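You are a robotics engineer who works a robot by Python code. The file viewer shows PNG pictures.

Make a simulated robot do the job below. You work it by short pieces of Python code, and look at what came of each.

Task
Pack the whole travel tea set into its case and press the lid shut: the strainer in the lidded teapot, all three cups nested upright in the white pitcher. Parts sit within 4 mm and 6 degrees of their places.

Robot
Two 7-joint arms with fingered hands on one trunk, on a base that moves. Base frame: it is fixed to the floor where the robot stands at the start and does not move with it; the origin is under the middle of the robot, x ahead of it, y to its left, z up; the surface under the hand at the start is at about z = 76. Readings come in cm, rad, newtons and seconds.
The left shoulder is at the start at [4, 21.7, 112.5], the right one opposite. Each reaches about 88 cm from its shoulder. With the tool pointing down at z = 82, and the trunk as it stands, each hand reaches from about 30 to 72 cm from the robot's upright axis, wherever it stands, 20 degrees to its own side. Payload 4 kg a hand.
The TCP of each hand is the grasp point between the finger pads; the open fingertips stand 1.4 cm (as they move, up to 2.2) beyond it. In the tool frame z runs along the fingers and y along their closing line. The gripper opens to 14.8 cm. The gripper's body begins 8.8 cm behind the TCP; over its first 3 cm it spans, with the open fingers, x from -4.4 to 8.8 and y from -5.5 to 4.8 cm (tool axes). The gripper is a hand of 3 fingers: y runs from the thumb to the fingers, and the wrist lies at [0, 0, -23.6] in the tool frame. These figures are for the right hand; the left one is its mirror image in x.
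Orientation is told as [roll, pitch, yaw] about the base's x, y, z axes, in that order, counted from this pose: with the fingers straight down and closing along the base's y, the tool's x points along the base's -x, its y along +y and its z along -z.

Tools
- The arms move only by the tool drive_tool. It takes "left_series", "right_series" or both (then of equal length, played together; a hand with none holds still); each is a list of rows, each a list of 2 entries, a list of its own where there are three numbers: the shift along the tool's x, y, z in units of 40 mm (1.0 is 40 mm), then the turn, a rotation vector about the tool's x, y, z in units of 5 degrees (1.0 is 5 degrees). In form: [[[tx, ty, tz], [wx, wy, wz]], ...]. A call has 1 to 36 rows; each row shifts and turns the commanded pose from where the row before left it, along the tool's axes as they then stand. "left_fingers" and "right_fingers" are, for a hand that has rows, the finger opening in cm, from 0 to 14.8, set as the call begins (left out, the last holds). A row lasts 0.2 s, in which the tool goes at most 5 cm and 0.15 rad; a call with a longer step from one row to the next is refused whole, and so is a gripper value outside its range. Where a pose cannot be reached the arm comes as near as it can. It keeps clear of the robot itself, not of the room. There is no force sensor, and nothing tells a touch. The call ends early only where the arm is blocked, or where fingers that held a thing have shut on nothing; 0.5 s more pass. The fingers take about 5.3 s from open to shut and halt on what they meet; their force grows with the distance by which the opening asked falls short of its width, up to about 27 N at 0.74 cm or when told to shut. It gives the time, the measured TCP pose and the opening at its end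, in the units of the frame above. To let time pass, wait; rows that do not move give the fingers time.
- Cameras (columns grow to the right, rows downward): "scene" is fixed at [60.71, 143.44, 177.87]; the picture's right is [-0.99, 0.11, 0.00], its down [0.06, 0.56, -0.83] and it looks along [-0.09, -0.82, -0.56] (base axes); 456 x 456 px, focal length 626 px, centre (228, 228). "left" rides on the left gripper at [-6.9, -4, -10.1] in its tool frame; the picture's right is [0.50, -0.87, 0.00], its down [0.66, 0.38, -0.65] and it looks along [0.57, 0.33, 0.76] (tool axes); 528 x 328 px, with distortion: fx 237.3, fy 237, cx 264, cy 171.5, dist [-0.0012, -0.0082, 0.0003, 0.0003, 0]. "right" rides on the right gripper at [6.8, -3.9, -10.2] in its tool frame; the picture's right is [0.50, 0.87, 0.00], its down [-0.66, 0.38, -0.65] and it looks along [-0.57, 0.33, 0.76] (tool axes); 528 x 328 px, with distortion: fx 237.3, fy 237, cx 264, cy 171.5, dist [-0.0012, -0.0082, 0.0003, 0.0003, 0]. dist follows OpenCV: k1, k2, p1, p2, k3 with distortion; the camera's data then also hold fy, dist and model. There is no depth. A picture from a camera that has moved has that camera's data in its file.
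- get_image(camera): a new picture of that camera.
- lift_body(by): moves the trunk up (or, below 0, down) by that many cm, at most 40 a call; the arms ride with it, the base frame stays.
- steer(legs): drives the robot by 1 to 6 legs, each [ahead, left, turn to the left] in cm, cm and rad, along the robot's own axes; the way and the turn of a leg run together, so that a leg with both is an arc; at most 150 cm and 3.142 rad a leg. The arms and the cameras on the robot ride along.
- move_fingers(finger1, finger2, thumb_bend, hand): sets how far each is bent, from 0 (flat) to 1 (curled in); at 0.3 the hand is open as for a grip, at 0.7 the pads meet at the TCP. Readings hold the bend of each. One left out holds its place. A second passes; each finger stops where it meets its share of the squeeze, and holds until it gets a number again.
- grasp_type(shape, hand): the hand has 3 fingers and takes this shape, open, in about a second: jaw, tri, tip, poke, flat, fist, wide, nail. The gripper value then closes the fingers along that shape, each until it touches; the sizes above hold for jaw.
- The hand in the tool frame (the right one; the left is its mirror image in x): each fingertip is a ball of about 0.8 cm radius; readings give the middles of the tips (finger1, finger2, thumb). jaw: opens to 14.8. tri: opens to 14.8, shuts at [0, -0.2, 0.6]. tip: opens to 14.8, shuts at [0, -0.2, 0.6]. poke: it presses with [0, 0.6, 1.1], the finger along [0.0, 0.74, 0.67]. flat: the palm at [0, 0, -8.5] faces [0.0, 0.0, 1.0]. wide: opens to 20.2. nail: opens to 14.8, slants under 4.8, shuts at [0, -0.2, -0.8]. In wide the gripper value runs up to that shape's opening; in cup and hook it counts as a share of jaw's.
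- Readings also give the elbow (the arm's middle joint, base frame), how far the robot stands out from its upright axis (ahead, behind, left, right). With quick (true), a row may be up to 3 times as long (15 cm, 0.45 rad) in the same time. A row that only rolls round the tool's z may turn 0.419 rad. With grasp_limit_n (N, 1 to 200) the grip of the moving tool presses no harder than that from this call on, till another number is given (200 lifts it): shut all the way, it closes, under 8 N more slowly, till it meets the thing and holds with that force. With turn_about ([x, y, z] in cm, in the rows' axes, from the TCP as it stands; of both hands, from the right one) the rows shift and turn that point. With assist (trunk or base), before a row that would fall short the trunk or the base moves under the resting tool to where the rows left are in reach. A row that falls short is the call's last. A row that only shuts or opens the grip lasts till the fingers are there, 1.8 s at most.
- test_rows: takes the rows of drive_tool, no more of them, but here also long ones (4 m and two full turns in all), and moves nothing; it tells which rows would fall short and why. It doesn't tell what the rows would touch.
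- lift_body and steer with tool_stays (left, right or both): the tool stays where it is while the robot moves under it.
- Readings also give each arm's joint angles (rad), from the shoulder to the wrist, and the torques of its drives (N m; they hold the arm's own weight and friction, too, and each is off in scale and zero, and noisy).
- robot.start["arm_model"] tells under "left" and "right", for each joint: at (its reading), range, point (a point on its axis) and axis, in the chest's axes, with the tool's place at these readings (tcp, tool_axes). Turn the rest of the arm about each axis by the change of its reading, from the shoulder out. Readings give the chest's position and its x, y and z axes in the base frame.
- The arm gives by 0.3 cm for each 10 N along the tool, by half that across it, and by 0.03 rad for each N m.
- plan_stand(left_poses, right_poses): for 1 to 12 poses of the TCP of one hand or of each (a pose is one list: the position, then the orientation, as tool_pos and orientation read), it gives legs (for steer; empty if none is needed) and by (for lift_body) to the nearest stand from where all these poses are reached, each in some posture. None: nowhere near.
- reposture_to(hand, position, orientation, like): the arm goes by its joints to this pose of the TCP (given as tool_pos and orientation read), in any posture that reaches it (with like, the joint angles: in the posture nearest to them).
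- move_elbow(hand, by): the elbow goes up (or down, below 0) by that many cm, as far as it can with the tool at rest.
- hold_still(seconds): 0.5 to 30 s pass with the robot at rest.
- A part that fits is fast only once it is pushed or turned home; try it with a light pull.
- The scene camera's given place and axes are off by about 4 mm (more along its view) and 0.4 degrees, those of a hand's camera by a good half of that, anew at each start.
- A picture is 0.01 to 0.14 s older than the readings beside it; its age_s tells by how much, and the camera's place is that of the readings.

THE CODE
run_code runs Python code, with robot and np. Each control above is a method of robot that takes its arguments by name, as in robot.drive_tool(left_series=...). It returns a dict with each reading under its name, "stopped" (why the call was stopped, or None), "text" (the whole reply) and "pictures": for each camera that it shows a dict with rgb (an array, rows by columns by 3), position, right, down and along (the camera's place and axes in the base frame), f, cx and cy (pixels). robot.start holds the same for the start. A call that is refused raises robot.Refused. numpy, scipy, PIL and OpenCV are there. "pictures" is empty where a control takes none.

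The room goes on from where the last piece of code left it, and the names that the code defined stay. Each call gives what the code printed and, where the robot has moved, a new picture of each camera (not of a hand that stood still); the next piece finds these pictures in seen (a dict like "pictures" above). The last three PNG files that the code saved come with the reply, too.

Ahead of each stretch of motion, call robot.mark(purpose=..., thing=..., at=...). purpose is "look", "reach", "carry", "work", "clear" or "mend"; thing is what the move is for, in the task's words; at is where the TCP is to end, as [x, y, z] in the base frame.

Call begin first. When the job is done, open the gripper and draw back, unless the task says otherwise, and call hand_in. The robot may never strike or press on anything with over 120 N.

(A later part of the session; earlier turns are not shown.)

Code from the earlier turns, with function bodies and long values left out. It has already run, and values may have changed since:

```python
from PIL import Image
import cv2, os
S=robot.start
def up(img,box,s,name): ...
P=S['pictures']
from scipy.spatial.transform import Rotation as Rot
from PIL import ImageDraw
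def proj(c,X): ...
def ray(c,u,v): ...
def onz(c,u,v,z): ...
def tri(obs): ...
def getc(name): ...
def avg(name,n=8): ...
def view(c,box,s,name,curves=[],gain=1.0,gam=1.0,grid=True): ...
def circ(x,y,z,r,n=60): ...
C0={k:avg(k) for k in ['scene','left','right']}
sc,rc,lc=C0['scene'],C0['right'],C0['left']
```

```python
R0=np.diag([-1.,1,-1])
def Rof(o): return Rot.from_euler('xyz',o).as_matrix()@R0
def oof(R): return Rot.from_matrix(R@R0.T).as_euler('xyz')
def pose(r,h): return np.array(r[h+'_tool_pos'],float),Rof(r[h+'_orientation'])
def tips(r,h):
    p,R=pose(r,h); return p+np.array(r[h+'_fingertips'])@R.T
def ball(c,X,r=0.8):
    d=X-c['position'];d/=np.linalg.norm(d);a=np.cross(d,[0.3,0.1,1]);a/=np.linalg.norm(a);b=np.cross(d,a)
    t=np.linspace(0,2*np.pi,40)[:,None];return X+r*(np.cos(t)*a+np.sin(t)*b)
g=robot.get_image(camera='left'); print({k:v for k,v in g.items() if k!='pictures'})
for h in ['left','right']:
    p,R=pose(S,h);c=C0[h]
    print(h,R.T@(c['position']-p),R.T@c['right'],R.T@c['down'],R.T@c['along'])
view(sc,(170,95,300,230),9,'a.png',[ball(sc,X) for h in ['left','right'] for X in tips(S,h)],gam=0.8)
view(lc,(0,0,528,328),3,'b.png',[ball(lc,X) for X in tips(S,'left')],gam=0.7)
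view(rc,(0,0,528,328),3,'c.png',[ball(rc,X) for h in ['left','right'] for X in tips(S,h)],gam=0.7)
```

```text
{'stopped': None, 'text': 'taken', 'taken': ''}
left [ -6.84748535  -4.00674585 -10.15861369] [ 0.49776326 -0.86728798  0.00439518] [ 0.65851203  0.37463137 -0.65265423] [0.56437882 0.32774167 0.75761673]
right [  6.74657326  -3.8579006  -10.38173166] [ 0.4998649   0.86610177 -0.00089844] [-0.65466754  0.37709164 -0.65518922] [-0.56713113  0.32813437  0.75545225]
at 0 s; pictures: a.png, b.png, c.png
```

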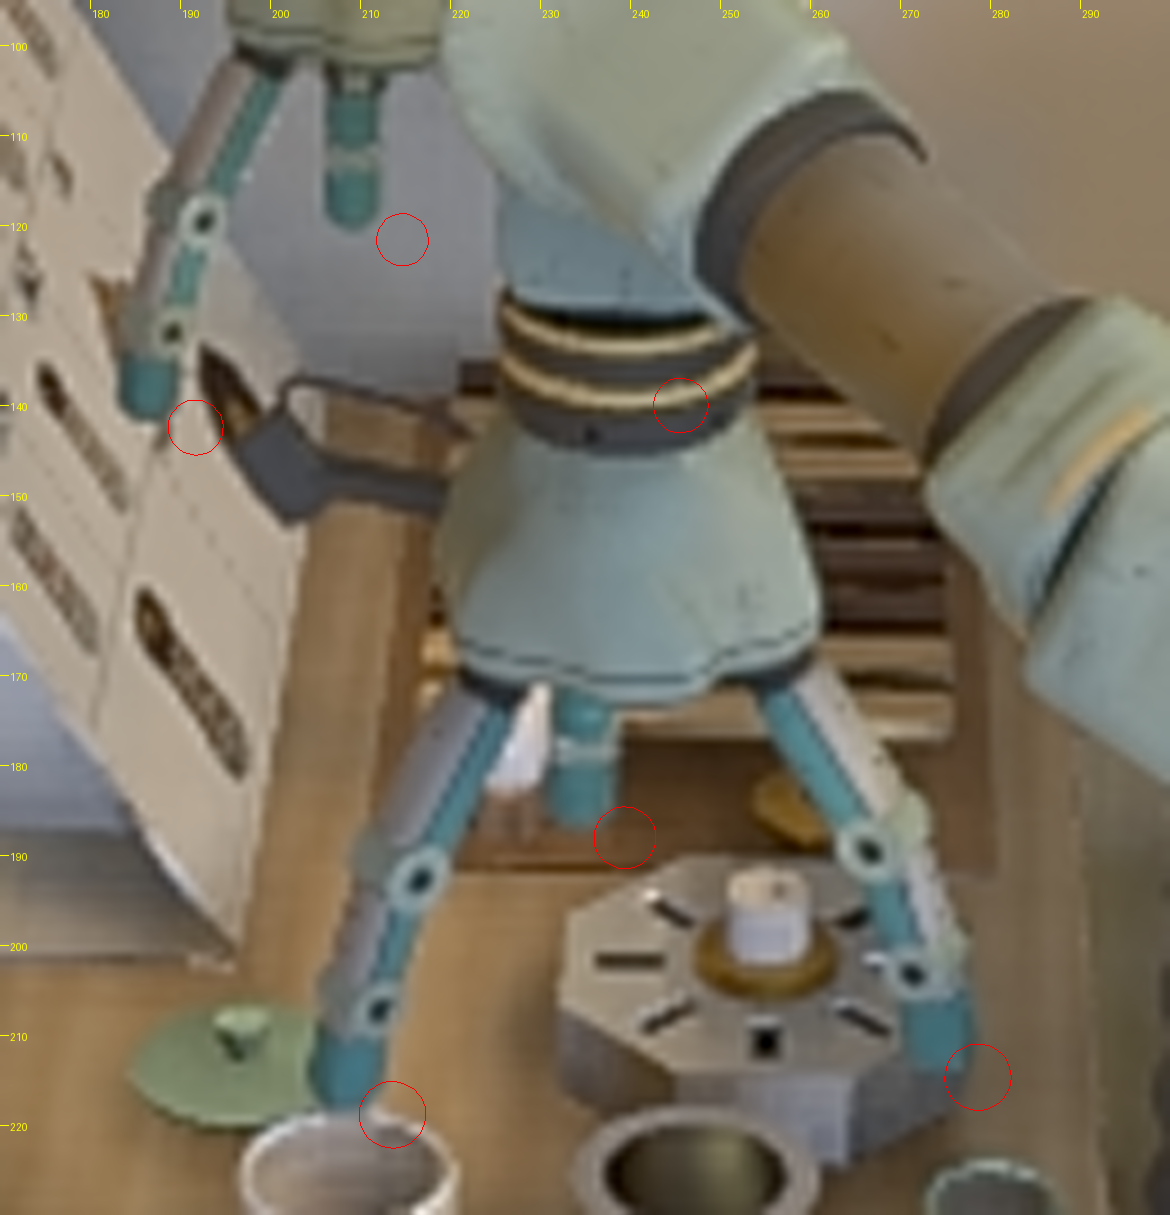

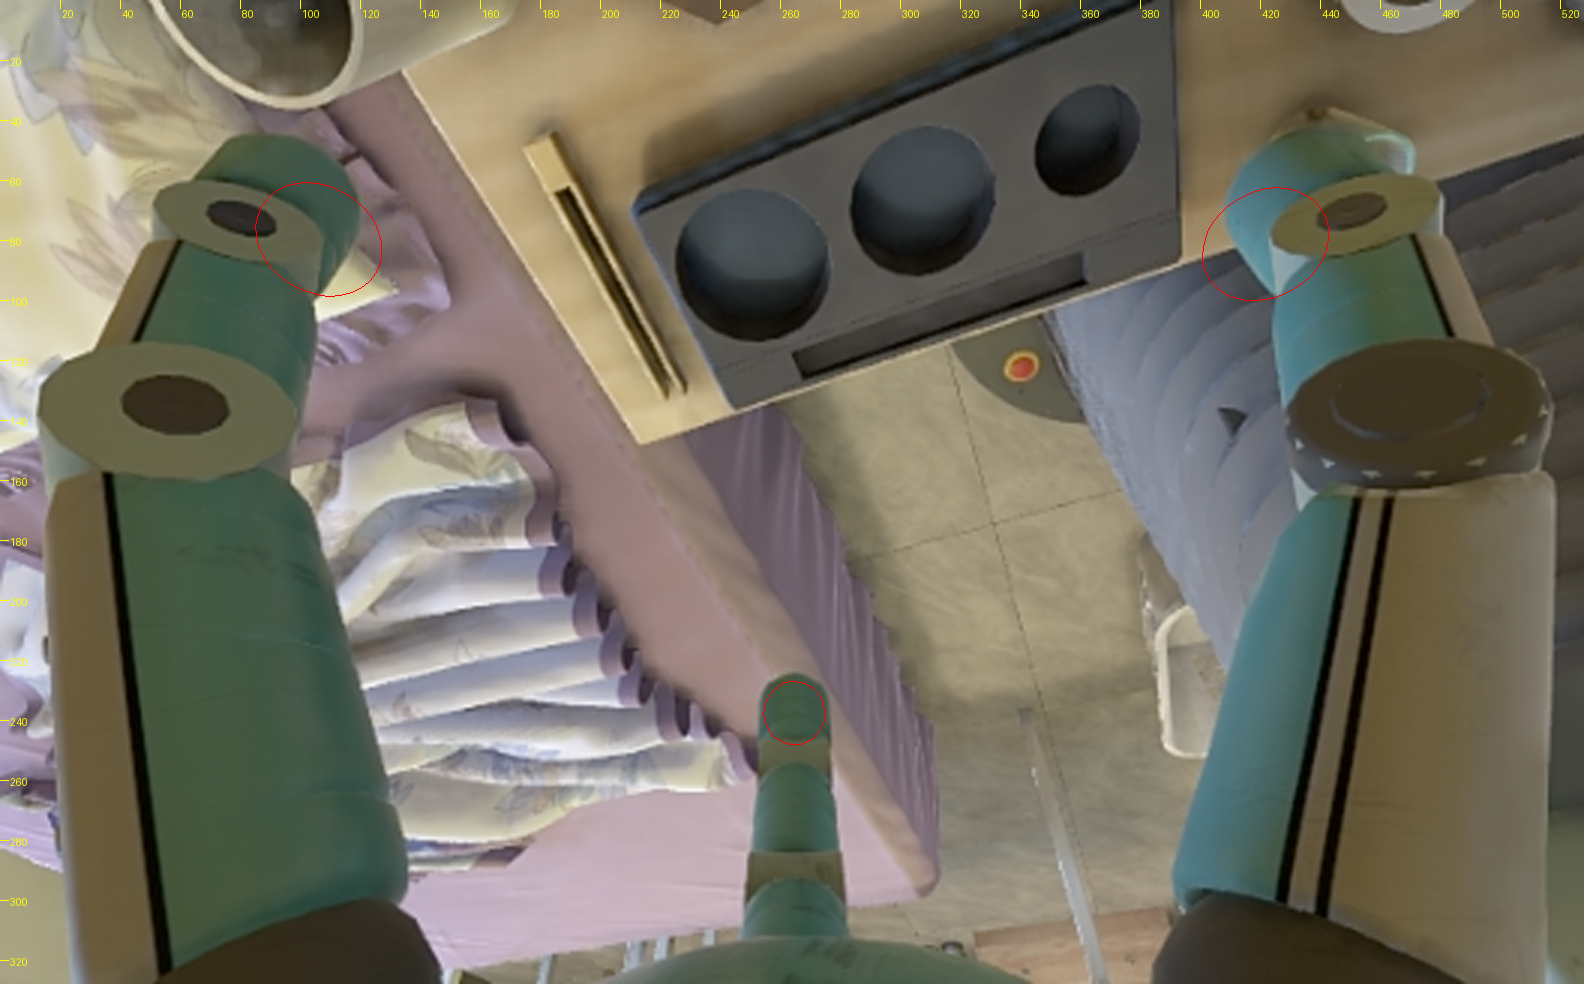

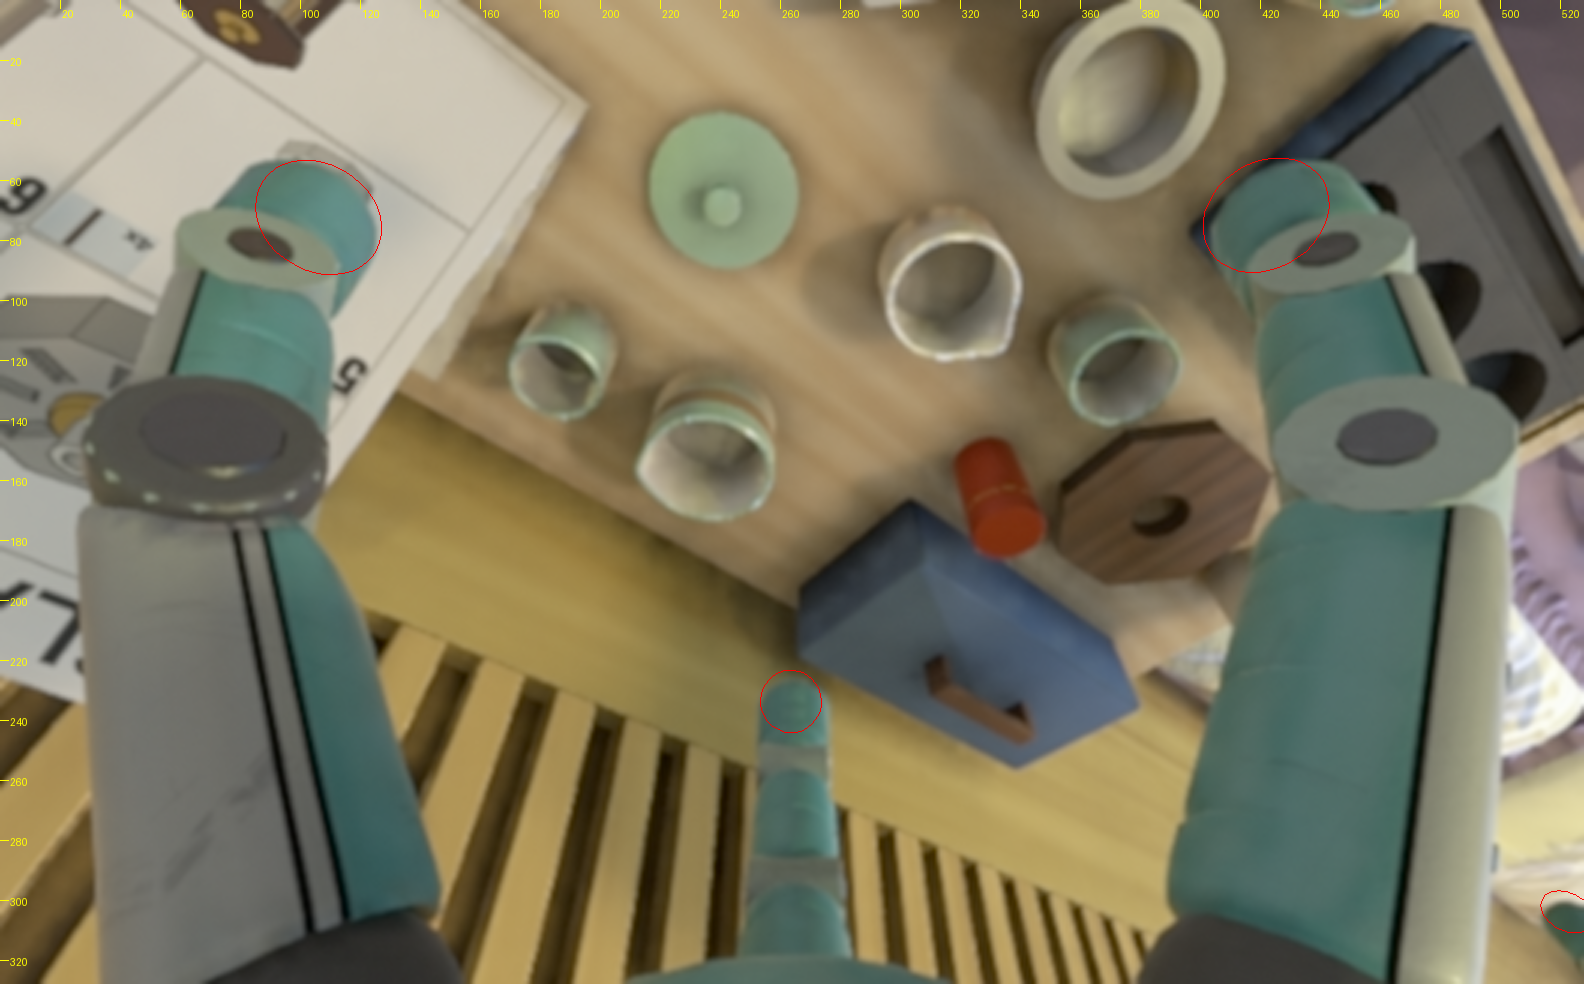

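```python
C0={k:avg(k,24) for k in ['scene','left','right']}
sc,rc,lc=C0['scene'],C0['right'],C0['left']
view(rc,(385,0,528,170),8,'a.png',gam=0.55)
view(lc,(165,35,285,155),11,'b.png',gam=0.55)
view(sc,(215,285,310,360),14,'c.png',gam=0.6)
```

```text
at 0 s; pictures: a.png, b.png, c.png
```

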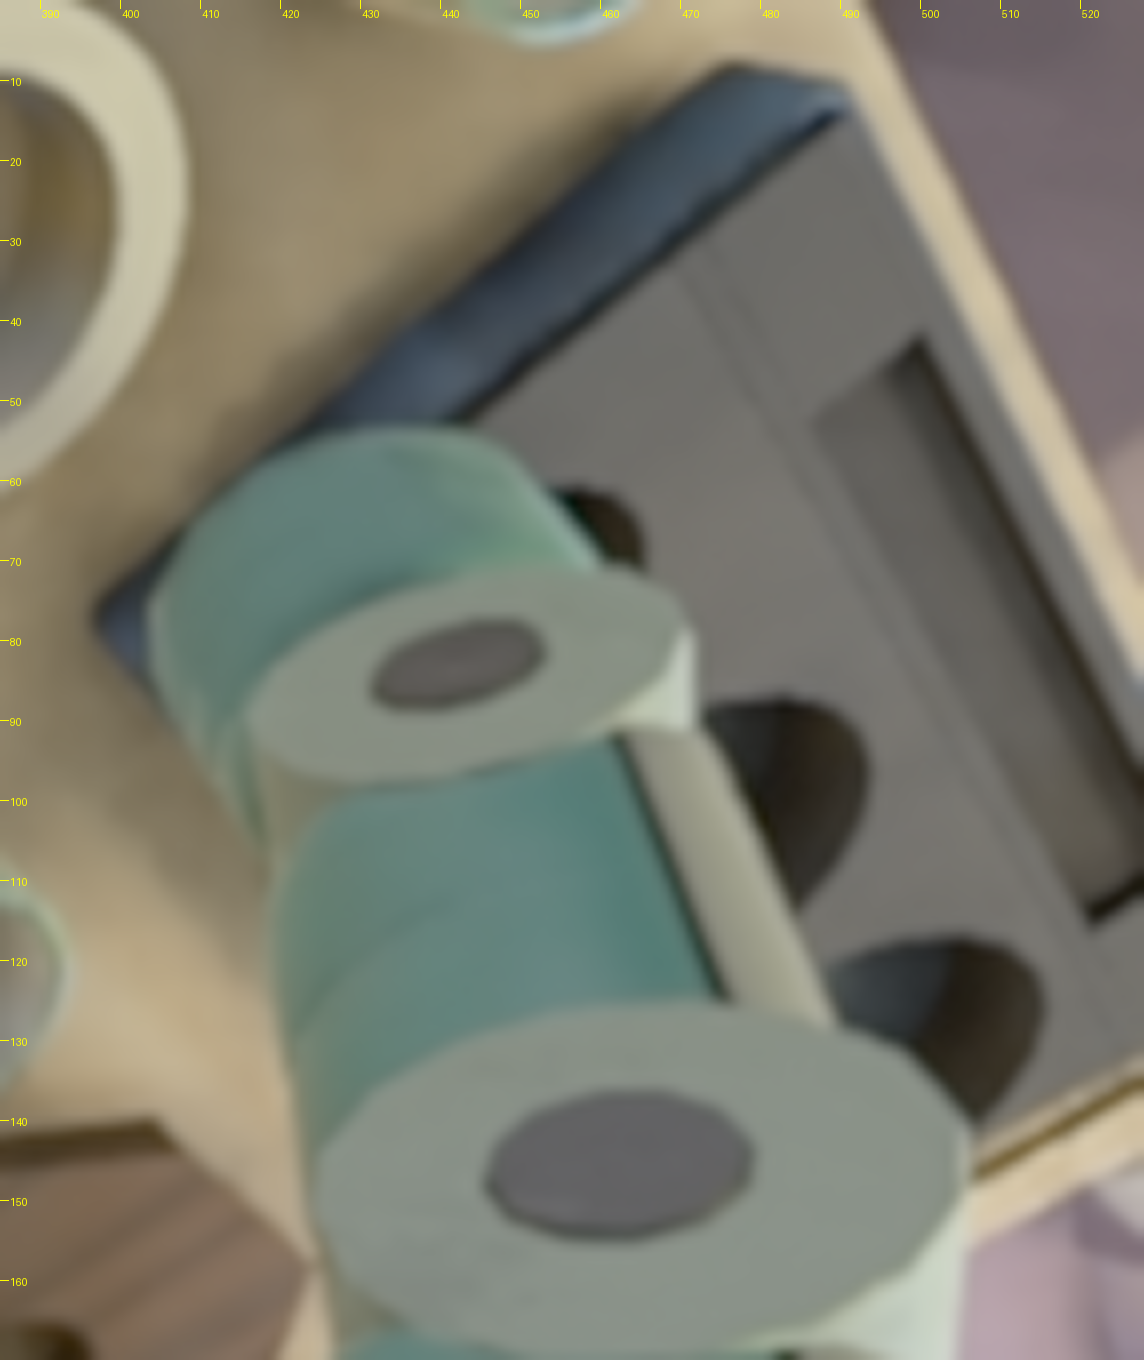

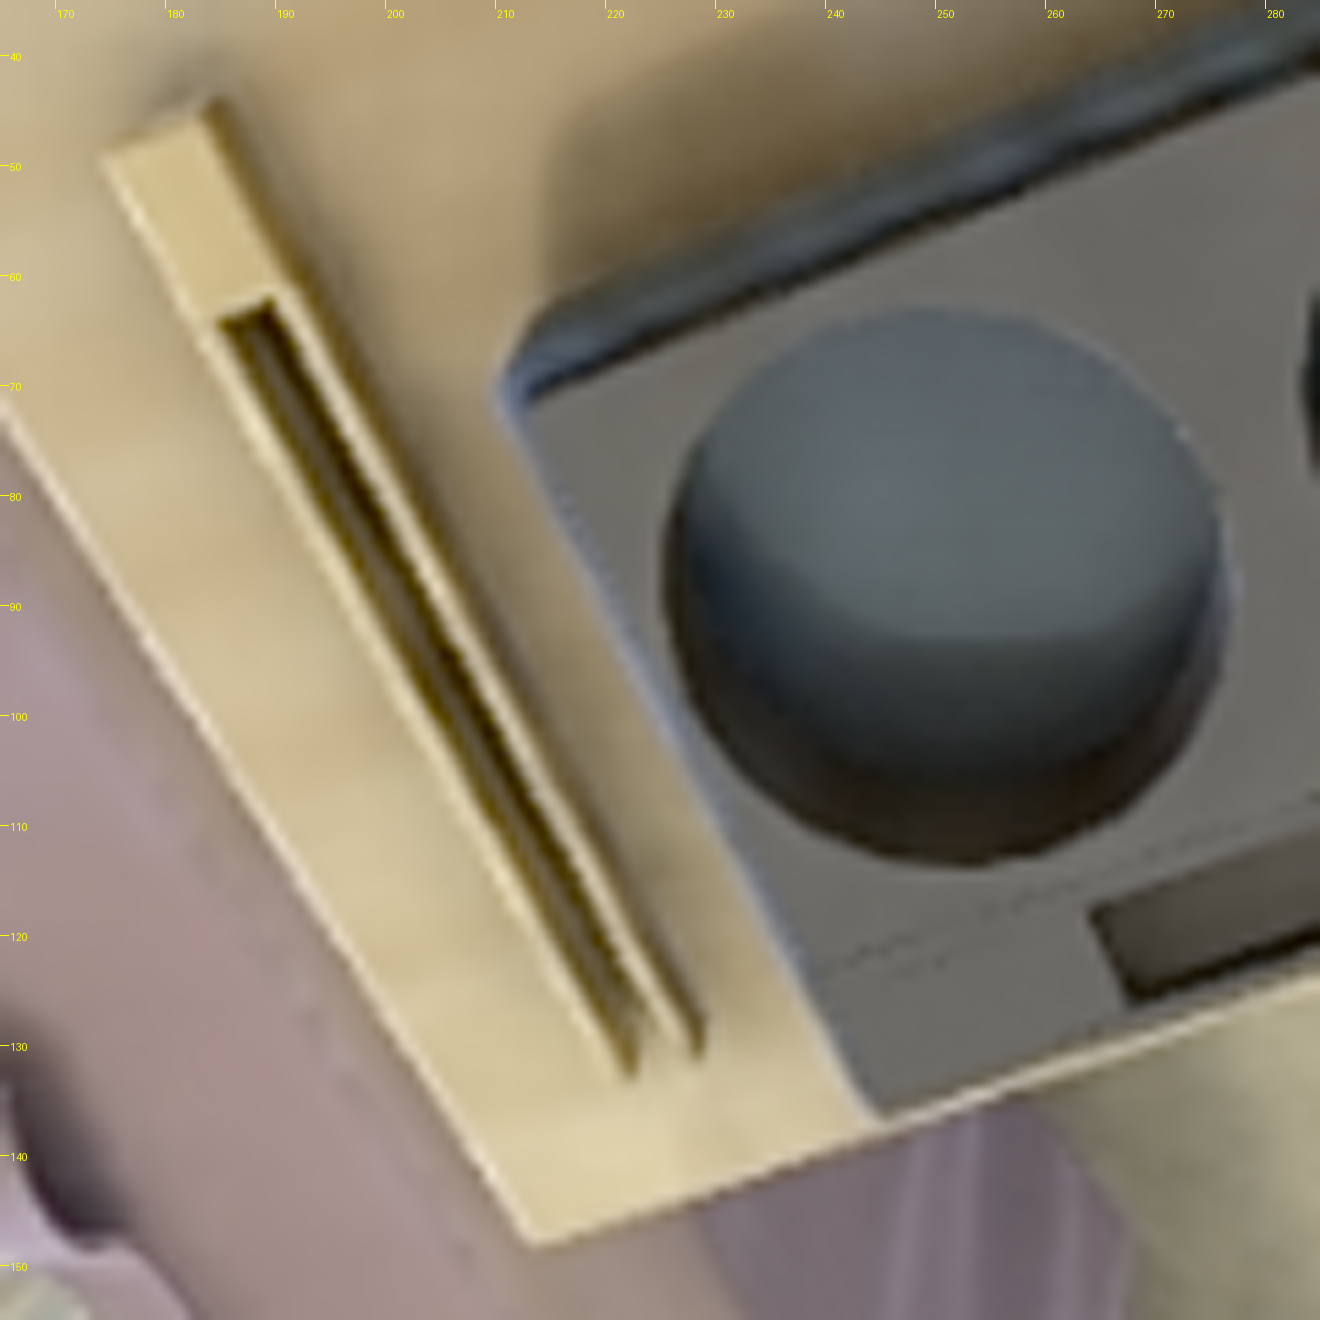

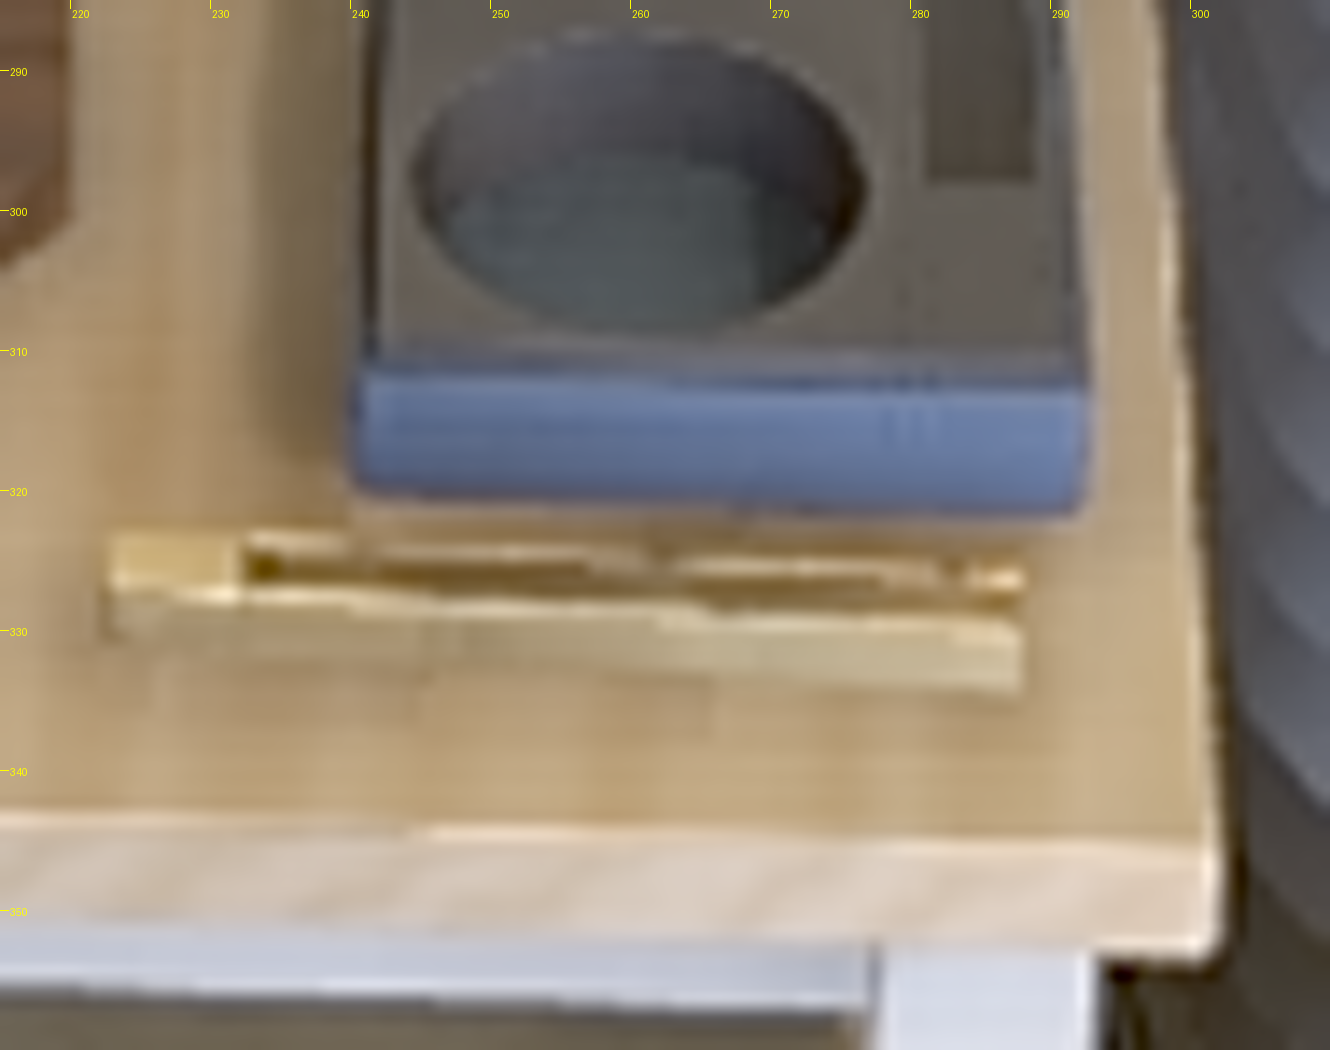

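```python
PAR={}  # name -> [value, prior, sigma]
def par(n,v,s):
    v=np.atleast_1d(np.array(v,float)); PAR[n]=[v.copy(),v.copy(),np.ones_like(v)*s]
VIEWS={}
def addview(n,c,kind,sp=0.05,sr=0.0012):
    VIEWS[n]=(c,kind)
    if kind!='scene': par('v_'+n,np.zeros(6),np.array([sp]*3+[sr]*3))
par('m_scene',np.zeros(6),np.array([.4,.4,.7,.007,.007,.007]))
par('m_left',np.zeros(6),np.array([.25,.25,.4,.004,.004,.004]))
par('m_right',np.zeros(6),np.array([.25,.25,.4,.004,.004,.004]))
def cur(): return {k:v[0] for k,v in PAR.items()}
def corr(c,kind,Q=None,e=None):
    Q=Q or cur(); m=Q['m_'+kind]
    A=np.stack([c['right'],c['down'],c['along']],1); u,_,vt=np.linalg.svd(A);A=u@vt
    p=c['position']+A@m[:3]; A=A@cv2.Rodrigues(m[3:])[0]
    if e is not None: p=p+e[:3]; A=cv2.Rodrigues(e[3:])[0]@A
    d=dict(c); d.update(position=p,right=A[:,0],down=A[:,1],along=A[:,2]); return d
def cam(n,Q=None):
    Q=Q or cur(); c,k=VIEWS[n]; return corr(c,k,Q,Q.get('v_'+n))
OBS=[]
def pt(view_,f,uv,s=0.5,tag=''): OBS.append(('pt',view_,f,np.array(uv,float),s,tag))
def ring(view_,f,uvs,s=0.5,tag=''): OBS.append(('ring',view_,f,np.array(uvs,float),s,tag))
def line(view_,f,uvs,s=0.5,tag=''): OBS.append(('line',view_,f,np.array(uvs,float),s,tag))
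def rays(c,uv):
    x=(uv[:,0]-c['cx'])/c['f']; y=(uv[:,1]-c['cy'])/c.get('fy',c['f'])
    if 'dist' in c:
        k1,k2,p1,p2,k3=c['dist']; x0,y0=x,y
        for i in range(4):
            r2=x*x+y*y; f=1+k1*r2+k2*r2*r2
            x,y=(x0-(2*p1*x*y+p2*(r2+2*x*x)))/f,(y0-(p1*(r2+2*y*y)+2*p2*x*y))/f
    return c['along']+x[:,None]*c['right']+y[:,None]*c['down']
def ores(o,c,Q):
    t,vn,f,uv,s,tag=o
    if t=='pt': return proj(c,f(Q))[0]-uv
    if t=='ring':
        x,y,z,r=f(Q); d=rays(c,uv); k=(z-c['position'][2])/d[:,2]
        X=c['position']+d*k[:,None]; w=X[:,:2]-[x,y]; rr=np.linalg.norm(w,axis=1); n=w/rr[:,None]
        g=[np.sum(n*(k[:,None]*(a[None,:2]-d[:,:2]*a[2]/d[:,2:3])),1)/c['f'] for a in (c['right'],c['down'])]
        return (rr-r)/np.hypot(*g)
    if t=='line':
        A,B=f(Q); n=np.cross(A-c['position'],B-c['position']); d=rays(c,uv)
        return d@n/np.hypot(n@c['right'],n@c['down'])*c['f']
    if t=='fn': return f(Q,c)
class Tr(dict):
    def __getitem__(s,k): s.used.add(k); return dict.__getitem__(s,k)
def solve(iters=8,verbose=True,thr=1.0):
    deps=[]
    for o in OBS:
        T=Tr(cur());T.used=set(); ores(o,cam(o[1]) if o[1] else None,T); d=set(T.used)
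        if o[1]:
            d.add('m_'+VIEWS[o[1]][1])
            if 'v_'+o[1] in PAR: d.add('v_'+o[1])
        deps.append(d)
    names=list(PAR); off={};n=0
    for k in names: off[k]=n;n+=len(PAR[k][0])
    for it in range(iters):
        Q=cur(); cams={v:cam(v,Q) for v in VIEWS}; cams[None]=None
        r0=[np.atleast_1d(ores(o,cams[o[1]],Q))/o[4] for o in OBS]
        ro=np.cumsum([0]+[len(r) for r in r0]); J=np.zeros((ro[-1],n))
        for k in names:
            idx=[i for i,d in enumerate(deps) if k in d]
            for j in range(len(Q[k])):
                Q2=dict(Q); Q2[k]=Q[k].copy(); Q2[k][j]+=1e-5; cc={}
                for i in idx:
                    o=OBS[i]
                    if o[1] not in cc: cc[o[1]]=cam(o[1],Q2) if (k[:2] in('m_','v_') and o[1]) else cams[o[1]]
                    J[ro[i]:ro[i+1],off[k]+j]=(np.atleast_1d(ores(o,cc[o[1]],Q2))/o[4]-r0[i])/1e-5
        r=np.concatenate(r0); w=1/(1+(r/2.5)**2)
        sg=np.concatenate([PAR[k][2] for k in names]); dv=np.concatenate([PAR[k][0]-PAR[k][1] for k in names])
        H=J.T@(J*w[:,None])+np.diag(1/sg**2); dx=-np.linalg.solve(H,J.T@(w*r)+dv/sg**2)
        for k in names: PAR[k][0]=PAR[k][0]+dx[off[k]:off[k]+len(PAR[k][0])]
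        if np.abs(dx).max()<1e-3: break
    sd=np.sqrt(np.diag(np.linalg.inv(H)))
    global SD; SD={k:sd[off[k]:off[k]+len(PAR[k][0])] for k in names}
    if verbose:
        print('rms',np.sqrt(np.mean(r**2)))
        for o,x in zip(OBS,r0):
            e=np.sqrt(np.mean(x**2))*o[4]
            if e>thr: print('  big',o[0],o[1],o[5],round(e,2))
np.set_printoptions(precision=3,suppress=True,linewidth=160)
def show(*ks):
    for k in ks: print(k,PAR[k][0],'+-',SD[k])
addview('s0',sc,'scene');addview('l0',lc,'left');addview('r0',rc,'right')
par('tz',76,0.5)
def loc(b,x,y,z):
    c,s=np.cos(b[2]),np.sin(b[2]); return np.array([b[0]+c*x-s*y,b[1]+s*x+c*y,z])
par('case',[37,23,-0.1],np.array([3,3,.3])); par('foam',[6,12.3,3.2],1); par('shell',[6.3,12.6,2.7],1)
par('slot',[-4.5,0,1,7.7],1)
par('clid',[68,24,-0.1],np.array([3,3,.3])); par('clidh',6.5,2)
par('tongs',[41,40,-0.1],np.array([3,3,.3])); par('tongd',[7.5,.8,1.2],1)
foam=lambda a,b:(lambda Q:loc(Q['case'],a*Q['foam'][0],b*Q['foam'][1],Q['tz'][0]+Q['foam'][2]))
shell=lambda a,b,t:(lambda Q:loc(Q['case'],a*Q['shell'][0],b*Q['shell'][1],Q['tz'][0]+t*Q['shell'][2]))
slot=lambda a,b:(lambda Q:loc(Q['case'],Q['slot'][0]+a*Q['slot'][2],Q['slot'][1]+b*Q['slot'][3],Q['tz'][0]+Q['foam'][2]))
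par('clidd',[6.3,12.6],1)
clid=lambda a,b,t:(lambda Q:loc(Q['clid'],a*Q['clidd'][0],b*Q['clidd'][1],Q['tz'][0]+t*Q['clidh'][0]))
tong=lambda a,b,t:(lambda Q:loc(Q['tongs'],a*Q['tongd'][0],b*Q['tongd'][1],Q['tz'][0]+t*Q['tongd'][2]))
def multi(f,tag,s=0.5,**kw):
    for v,uv in kw.items(): pt(v,f,uv,s,tag)
def free(n,s=0.5,**kw):
    if n not in PAR: par(n,tri([(cam(v),*uv) for v,uv in kw.items()])[0],10)
    multi(lambda Q:Q[n],n,s,**kw)
multi(foam(1,1),'f++',s0=(242.3,309.6),l0=(212.8,71.8)); multi(foam(-1,1),'f-+',s0=(291,310.6),l0=(245.2,136.8))
multi(foam(-1,-1),'f--',s0=(287.5,249.3),l0=(392.3,86.5),r0=(490.5,14.3)); multi(foam(1,-1),'f+-',s0=(244,248.3))
multi(slot(1,1),'s++',s0=(281.1,298.1),l0=(264,117.8),r0=(521.2,116)); multi(slot(-1,1),'s-+',s0=(288.8,298.1),l0=(267.8,126.5))
multi(slot(1,-1),'s+-',s0=(279.8,259),l0=(361.3,83.8),r0=(486,53)); multi(slot(-1,-1),'s--',s0=(286.8,259),l0=(362.5,94.6),r0=(500,41.5))
multi(tong(1,1,1),'t',s0=(222.7,327.2),l0=(174,49.3)); multi(tong(1,-1,1),'t',s0=(222.9,323),l0=(183,45.6))
multi(tong(-1,1,1),'t',s0=(288,330),l0=(221.5,133.5)); multi(tong(-1,-1,1),'t',s0=(288.1,325.5),l0=(228.3,131.3)); multi(tong(-1,1,0),'t',s0=(287.8,334.4))
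multi(shell(1,-1,0),'b',0.8,r0=(396.5,76.5)); multi(shell(-1,-1,0),'b',.8,r0=(476.5,7.7)); multi(shell(1,1,0),'b',.8,s0=(240.2,320.2),l0=(214,63.3)); multi(shell(-1,1,0),'b',.8,s0=(292,321.8))
multi(shell(1,1,1),'b',.8,s0=(240.5,311.7),l0=(209.7,70)); multi(shell(-1,1,1),'b',.8,s0=(292.8,313))
par('tc',[32,45],3); multi(lambda Q:np.r_[Q['tc'],Q['tz']],'tc',s0=(302,345.7),l0=(213.5,148.3))
multi(clid(1,-1,1),'L',.6,s0=(111.3,238.5),r0=(265.7,218.7)); multi(clid(-1,-1,1),'L',.6,s0=(157.3,239.5),r0=(308,189))
multi(clid(-1,1,1),'L',.6,s0=(142.8,301),r0=(380,236)); multi(clid(1,1,1),'L',.6,s0=(89.7,299.5),r0=(338.7,256.7))
multi(clid(1,-1,0),'L',.6,r0=(266.7,195.6)); multi(clid(-1,-1,0),'L',.6,r0=(303.3,166)); multi(clid(-1,1,0),'L',.6,r0=(370,212.5),s0=(144.5,322.7)); multi(clid(1,1,0),'L',.6,s0=(93,321.2))
free('o1',s0=(220,281.5),r0=(406.5,144)); free('o2',s0=(220.2,300),r0=(424,158.5),l0=(239,8))
for n,a,b in [('c_teapot',(153.3,213.2),(236.2,156)),('c_cupM',(155.8,197.3),(185.5,125.5)),('c_pitcher',(208.8,225.4),(317.8,98.8)),('c_cupL',(217,247.3),(375.3,125.8)),('c_caddy',(176.9,242.5),(336.2,177)),('c_knob',(196.8,208.3),(241.2,68.8)),('c_lid',(196.7,213.4),(241.2,64.3))]:
    free(n,0.9,s0=a,r0=b)
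tl,tr=tips(S,'left'),tips(S,'right')
for X,uv in [(tr[2],(209.2,117.4)),(tr[1],(186.4,138.7)),(tl[0],(208.6,214.4)),(tl[2],(234.7,183.6)),(tl[1],(274,210.2))]:
    pt('s0',lambda Q,X=X:X,uv,0.7,'tip')
solve(); show(*PAR)
```

```text
rms 0.6607633104772005
  big pt s0 o2 1.93
m_scene [ 0.189  0.147  0.159 -0.006  0.006  0.01 ] +- [0.309 0.303 0.548 0.002 0.002 0.003]
m_left [-0.082  0.267  0.328 -0.002 -0.     0.001] +- [0.184 0.174 0.161 0.003 0.003 0.003]
m_right [-0.079 -0.158  0.186 -0.001  0.    -0.003] +- [0.194 0.182 0.16  0.003 0.003 0.003]
v_l0 [-0.008  0.009  0.003  0.     0.    -0.   ] +- [0.05  0.05  0.05  0.001 0.001 0.001]
v_r0 [-0.001 -0.004 -0.006 -0.    -0.     0.   ] +- [0.05  0.05  0.05  0.001 0.001 0.001]
tz [75.988] +- [0.178]
case [37.163 24.231 -0.159] +- [0.117 0.173 0.003]
foam [ 5.73  11.998  3.253] +- [0.042 0.063 0.081]
shell [ 6.061 12.215  2.841] +- [0.052 0.086 0.169]
slot [-4.446  0.003  0.898  7.658] +- [0.043 0.047 0.025 0.045]
clid [71.505 20.349 -0.169] +- [0.143 0.203 0.004]
clidh [6.737] +- [0.098]
tongs [42.198 39.179 -0.178] +- [0.131 0.186 0.006]
tongd [7.451 0.715 1.358] +- [0.043 0.037 0.092]
clidd [ 6.048 12.075] +- [0.049 0.072]
tc [32.506 45.188] +- [0.164 0.217]
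o1 [48.595 22.145 77.445] +- [0.132 0.208 0.197]
o2 [49.111 27.933 77.343] +- [0.127 0.185 0.24 ]
c_teapot [64.319 -5.22  81.463] +- [0.221 0.258 0.288]
c_cupM [ 63.412 -14.807  80.729] +- [0.235 0.272 0.323]
c_pitcher [49.257  1.027 80.231] +- [0.162 0.239 0.289]
c_cupL [48.117 11.842 80.522] +- [0.16  0.251 0.257]
c_caddy [58.455 11.891 83.033] +- [0.185 0.26  0.246]
c_knob [ 51.704 -10.8    78.485] +- [0.179 0.249 0.343]
c_lid [ 51.733 -10.958  76.584] +- [0.18  0.254 0.353]
at 0 s; pictures: none, as the robot has not moved
```

```python
def Z(o,s,pts): return np.array(pts,float)/s+o
def rim(n,init,s=0.5,**kw):
    if n not in PAR: par(n,init,3)
    for v,uv in kw.items(): ring(v,lambda Q:Q[n],uv,s,n)
OBS[:]=[o for o in OBS if not (o[5].startswith('c_') and o[5]!='c_knob') and not(o[5]=='o2' and o[1]=='s0')]
for k in list(PAR):
    if k.startswith('c_') and k!='c_knob': del PAR[k]
A=lambda p:Z((130,180),12,p); B=lambda p:Z((200,200),10,p); Cc=lambda p:Z((155,0),6,p); L=lambda p:Z((160,0),6,p)
rim('teapot',[64.3,-5.2,81.5,3.7],s0=A([(117,400),(443,390),(300,308),(270,487)]),r0=Cc([(620,930),(500,1043),(590,1012),(480,830),(570,857),(420,843)]))
rim('cupM',[63.4,-14.8,80.7,2.5],s0=A([(207,215),(412,205),(315,150),(305,265)]),r0=Cc([(87,745),(200,842),(277,770),(160,668),(240,700),(120,812)]))
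rim('pitcher',[49.3,1,80.3,3.3],s0=A([(800,545),(1093,540),(965,460),(850,480),(1050,483)]),r0=Cc([(841,600),(990,463),(1114,570),(955,723),(880,510),(1075,497),(880,690)]))
rim('cupL',[48.1,11.8,80.5,2.9],s0=A([(910,810),(1178,805),(1045,728),(1045,888)]),r0=Cc([(1208,775),(1290,853),(1437,730),(1350,657),(1400,805),(1255,692)]))
rim('caddy',[58.4,11.9,83,2.1],s0=A([(467,755),(660,750),(563,692),(563,808)]),r0=Cc([(1162,1052),(1075,1116),(1013,1070),(1130,1100),(1095,1010)]))
rim('lid',[51.7,-11,76.6,3.5],s0=A([(650,405),(790,315),(800,487),(700,462),(700,345)]),r0=Cc([(368,370),(510,222),(667,385),(525,540),(410,265),(625,285),(625,495),(415,490)]))
rim('strainer',[39,2,80,3.7],s0=B([(335,260),(610,260),(472,180),(472,335)]),r0=Cc([(1143,265),(1280,399),(1522,145),(1440,325),(1500,240),(1180,360),(1200,110),(1490,40)]),l0=[(465,11.3),(450,4),(485,5)])
rim('cupS',[30,4,80.7,2.1],s0=B([(727,285),(880,285),(803,238),(803,330)]),r0=[(452.5,5.8),(464,1.5)],l0=[(471.5,51)])
for i,(y,r) in enumerate([(7.5,3.9),(-0.8,3.3),(-8,2.2)]): par('pk%d'%(i+1),[1.3,y,r],2)
pk=lambda i:(lambda Q:np.r_[loc(Q['case'],Q['pk%d'%i][0],Q['pk%d'%i][1],Q['tz'][0]+Q['foam'][2]),Q['pk%d'%i][2]])
for i,(a,b) in enumerate([([(390,525),(545,376),(705,530),(553,684)],[(443,980),(770,985),(607,872),(607,1090)]),([(740,420),(900,251),(1032,380),(870,552)],[(472,750),(741,753),(606,667),(606,840)]),([(1109,300),(1245,168),(1322,250),(1190,394)],[(519,570),(692,572),(605,518),(605,622)])]):
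    ring('l0',pk(i+1),L(a),.5,'pk');ring('s0',pk(i+1),B(b),.5,'pk')
solve(); names=['teapot','cupM','pitcher','cupL','caddy','lid','strainer','cupS']; show('tz','case','foam','c_knob','pk1','pk2','pk3',*names)
Q=cur()
for i in (1,2,3): print(pk(i)(Q))
cv=[circ(*Q[n]) for n in names]+[(circ(Q[n][0],Q[n][1],Q['tz'][0],Q[n][3]),'cyan') for n in names]+[circ(*pk(i)(Q)) for i in (1,2,3)]
view(cam('s0'),(130,180,300,320),9,'a.png',cv,gam=0.7); view(cam('r0'),(155,0,480,200),5,'b.png',cv,gam=0.7)
```

```text
rms 0.49665463122738523
tz [75.999] +- [0.174]
case [37.146 24.26  -0.159] +- [0.113 0.169 0.003]
foam [ 5.721 11.954  3.309] +- [0.041 0.06  0.077]
c_knob [ 51.666 -10.686  78.544] +- [0.175 0.24  0.336]
pk1 [1.359 7.788 3.904] +- [0.056 0.068 0.037]
pk2 [ 1.369 -0.811  3.393] +- [0.054 0.059 0.034]
pk3 [ 1.372 -8.327  2.292] +- [0.057 0.067 0.031]
teapot [64.311 -4.984 81.669  3.832] +- [0.139 0.209 0.182 0.047]
cupM [ 63.447 -14.64   80.873   2.575] +- [0.146 0.23  0.199 0.038]
pitcher [49.324  1.113 80.442  3.364] +- [0.108 0.189 0.178 0.035]
cupL [48.168 11.934 80.635  2.98 ] +- [0.111 0.181 0.168 0.036]
caddy [58.446 11.984 83.127  2.142] +- [0.12  0.189 0.163 0.042]
lid [ 51.749 -10.776  76.795   3.765] +- [0.116 0.211 0.197 0.032]
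strainer [38.761  2.3   80.271  3.819] +- [0.108 0.183 0.162 0.027]
cupS [30.248  6.091 81.041  2.08 ] +- [0.135 0.187 0.182 0.061]
[39.724 31.733 79.308  3.904]
[38.369 23.242 79.308  3.393]
[37.179 15.821 79.308  2.292]
at 0 s; pictures: a.png, b.png
```

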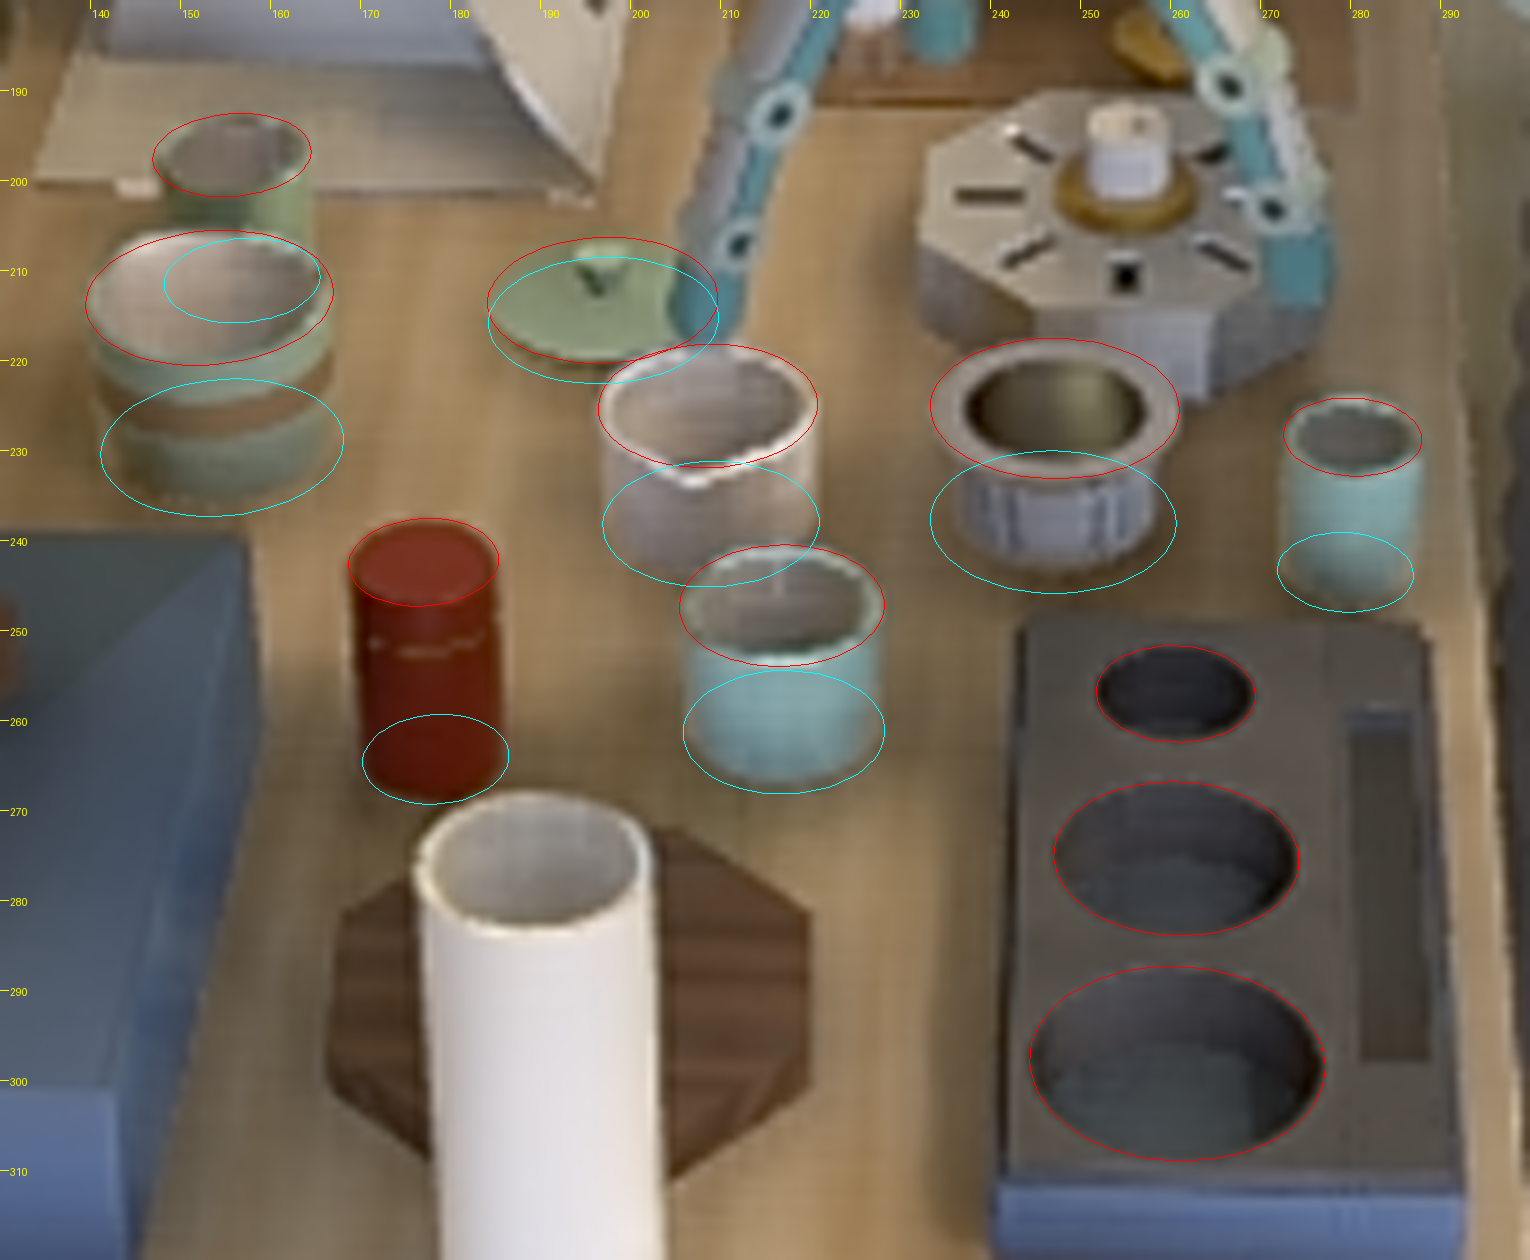

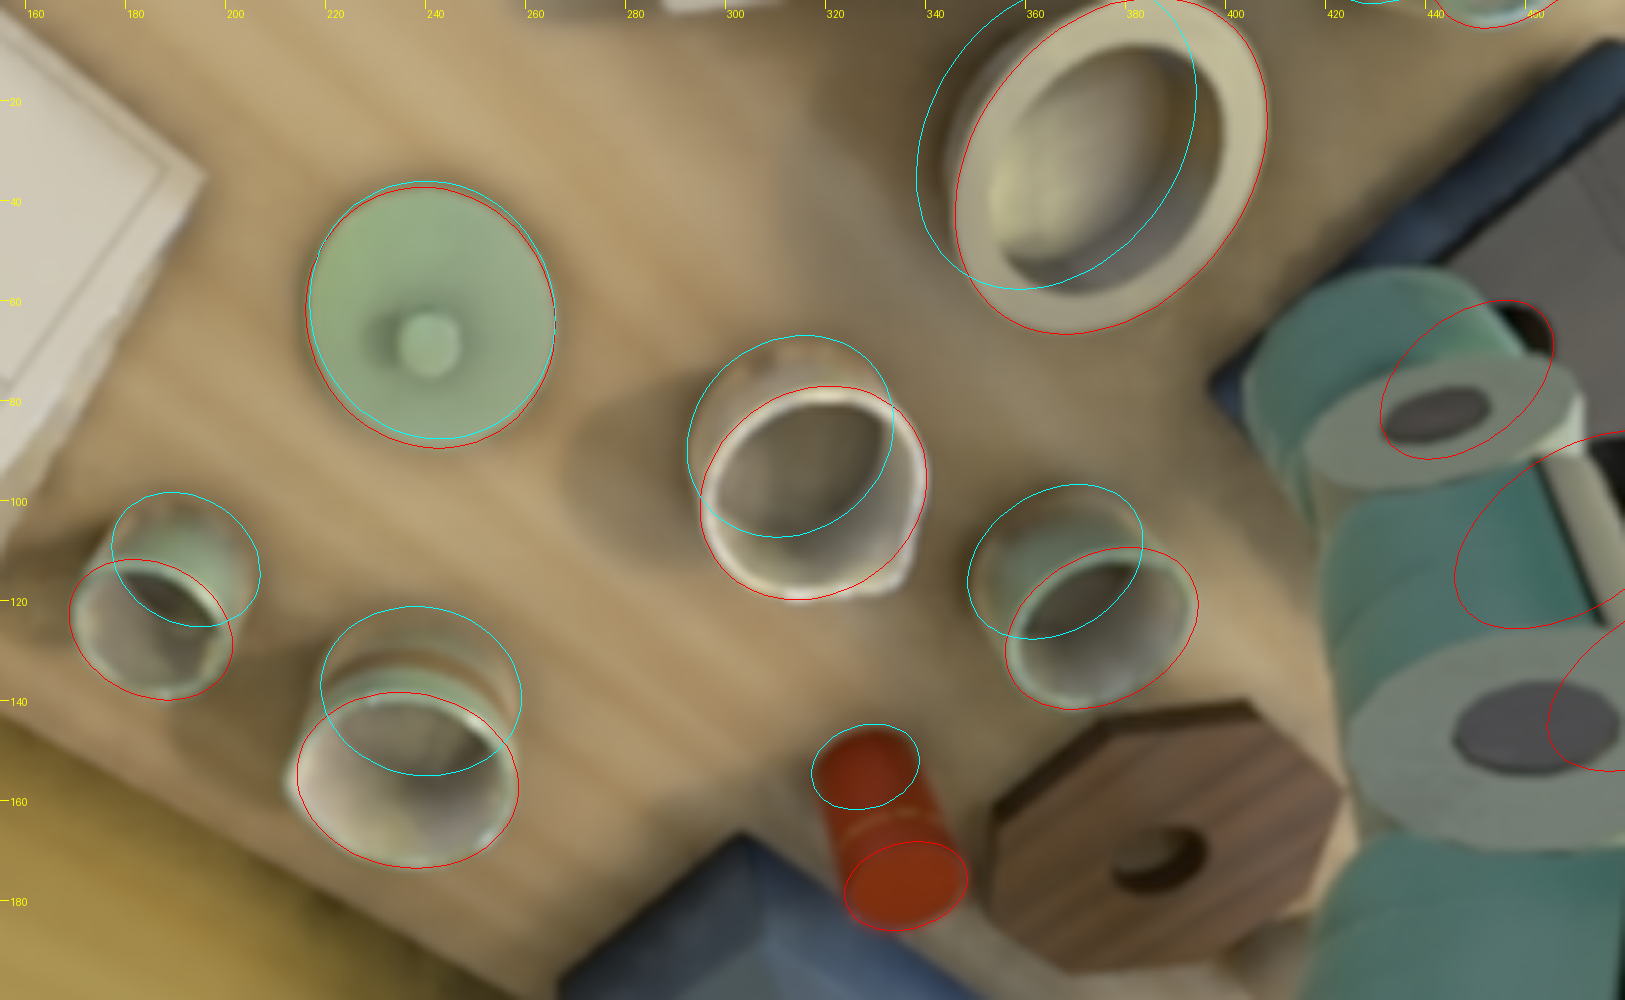

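```python
s0,r0,l0=cam('s0'),cam('r0'),cam('l0')
rim('tube',[55,41,92,3],s0=Z((75,230),9,[(910,415),(1150,410),(1028,341),(1028,487)]),l0=Z((0,0),3,[(152,0),(200,68),(293,110),(350,65),(366,5)]))
ring('s0',lambda Q:np.r_[Q['tube'][:2],Q['tz'],Q['tube'][3]],Z((75,230),9,[(1045,953),(970,930),(1130,925)]),.5,'tubeb')
solve();show('tube')
view(s0,(120,50,300,230),7,'a.png',gam=0.8)
view(s0,(230,0,456,456),3,'b.png',gam=0.7)
print(onz(r0,196,35,76.2),onz(s0,196,201.5,76.2),onz(s0,134,200.5,76.2))
```

```text
rms 7.636854823283516
  big ring s0 tube 9.1
  big ring l0 tube 25.12
  big ring s0 tubeb 5.35
tube [51.772 43.145 91.769  6.333] +- [1.    1.499 0.161 1.733]
[ 51.446 -18.169  76.2  ] [ 51.491 -18.244  76.2  ] [ 70.247 -21.174  76.2  ]
at 0 s; pictures: a.png, b.png
```

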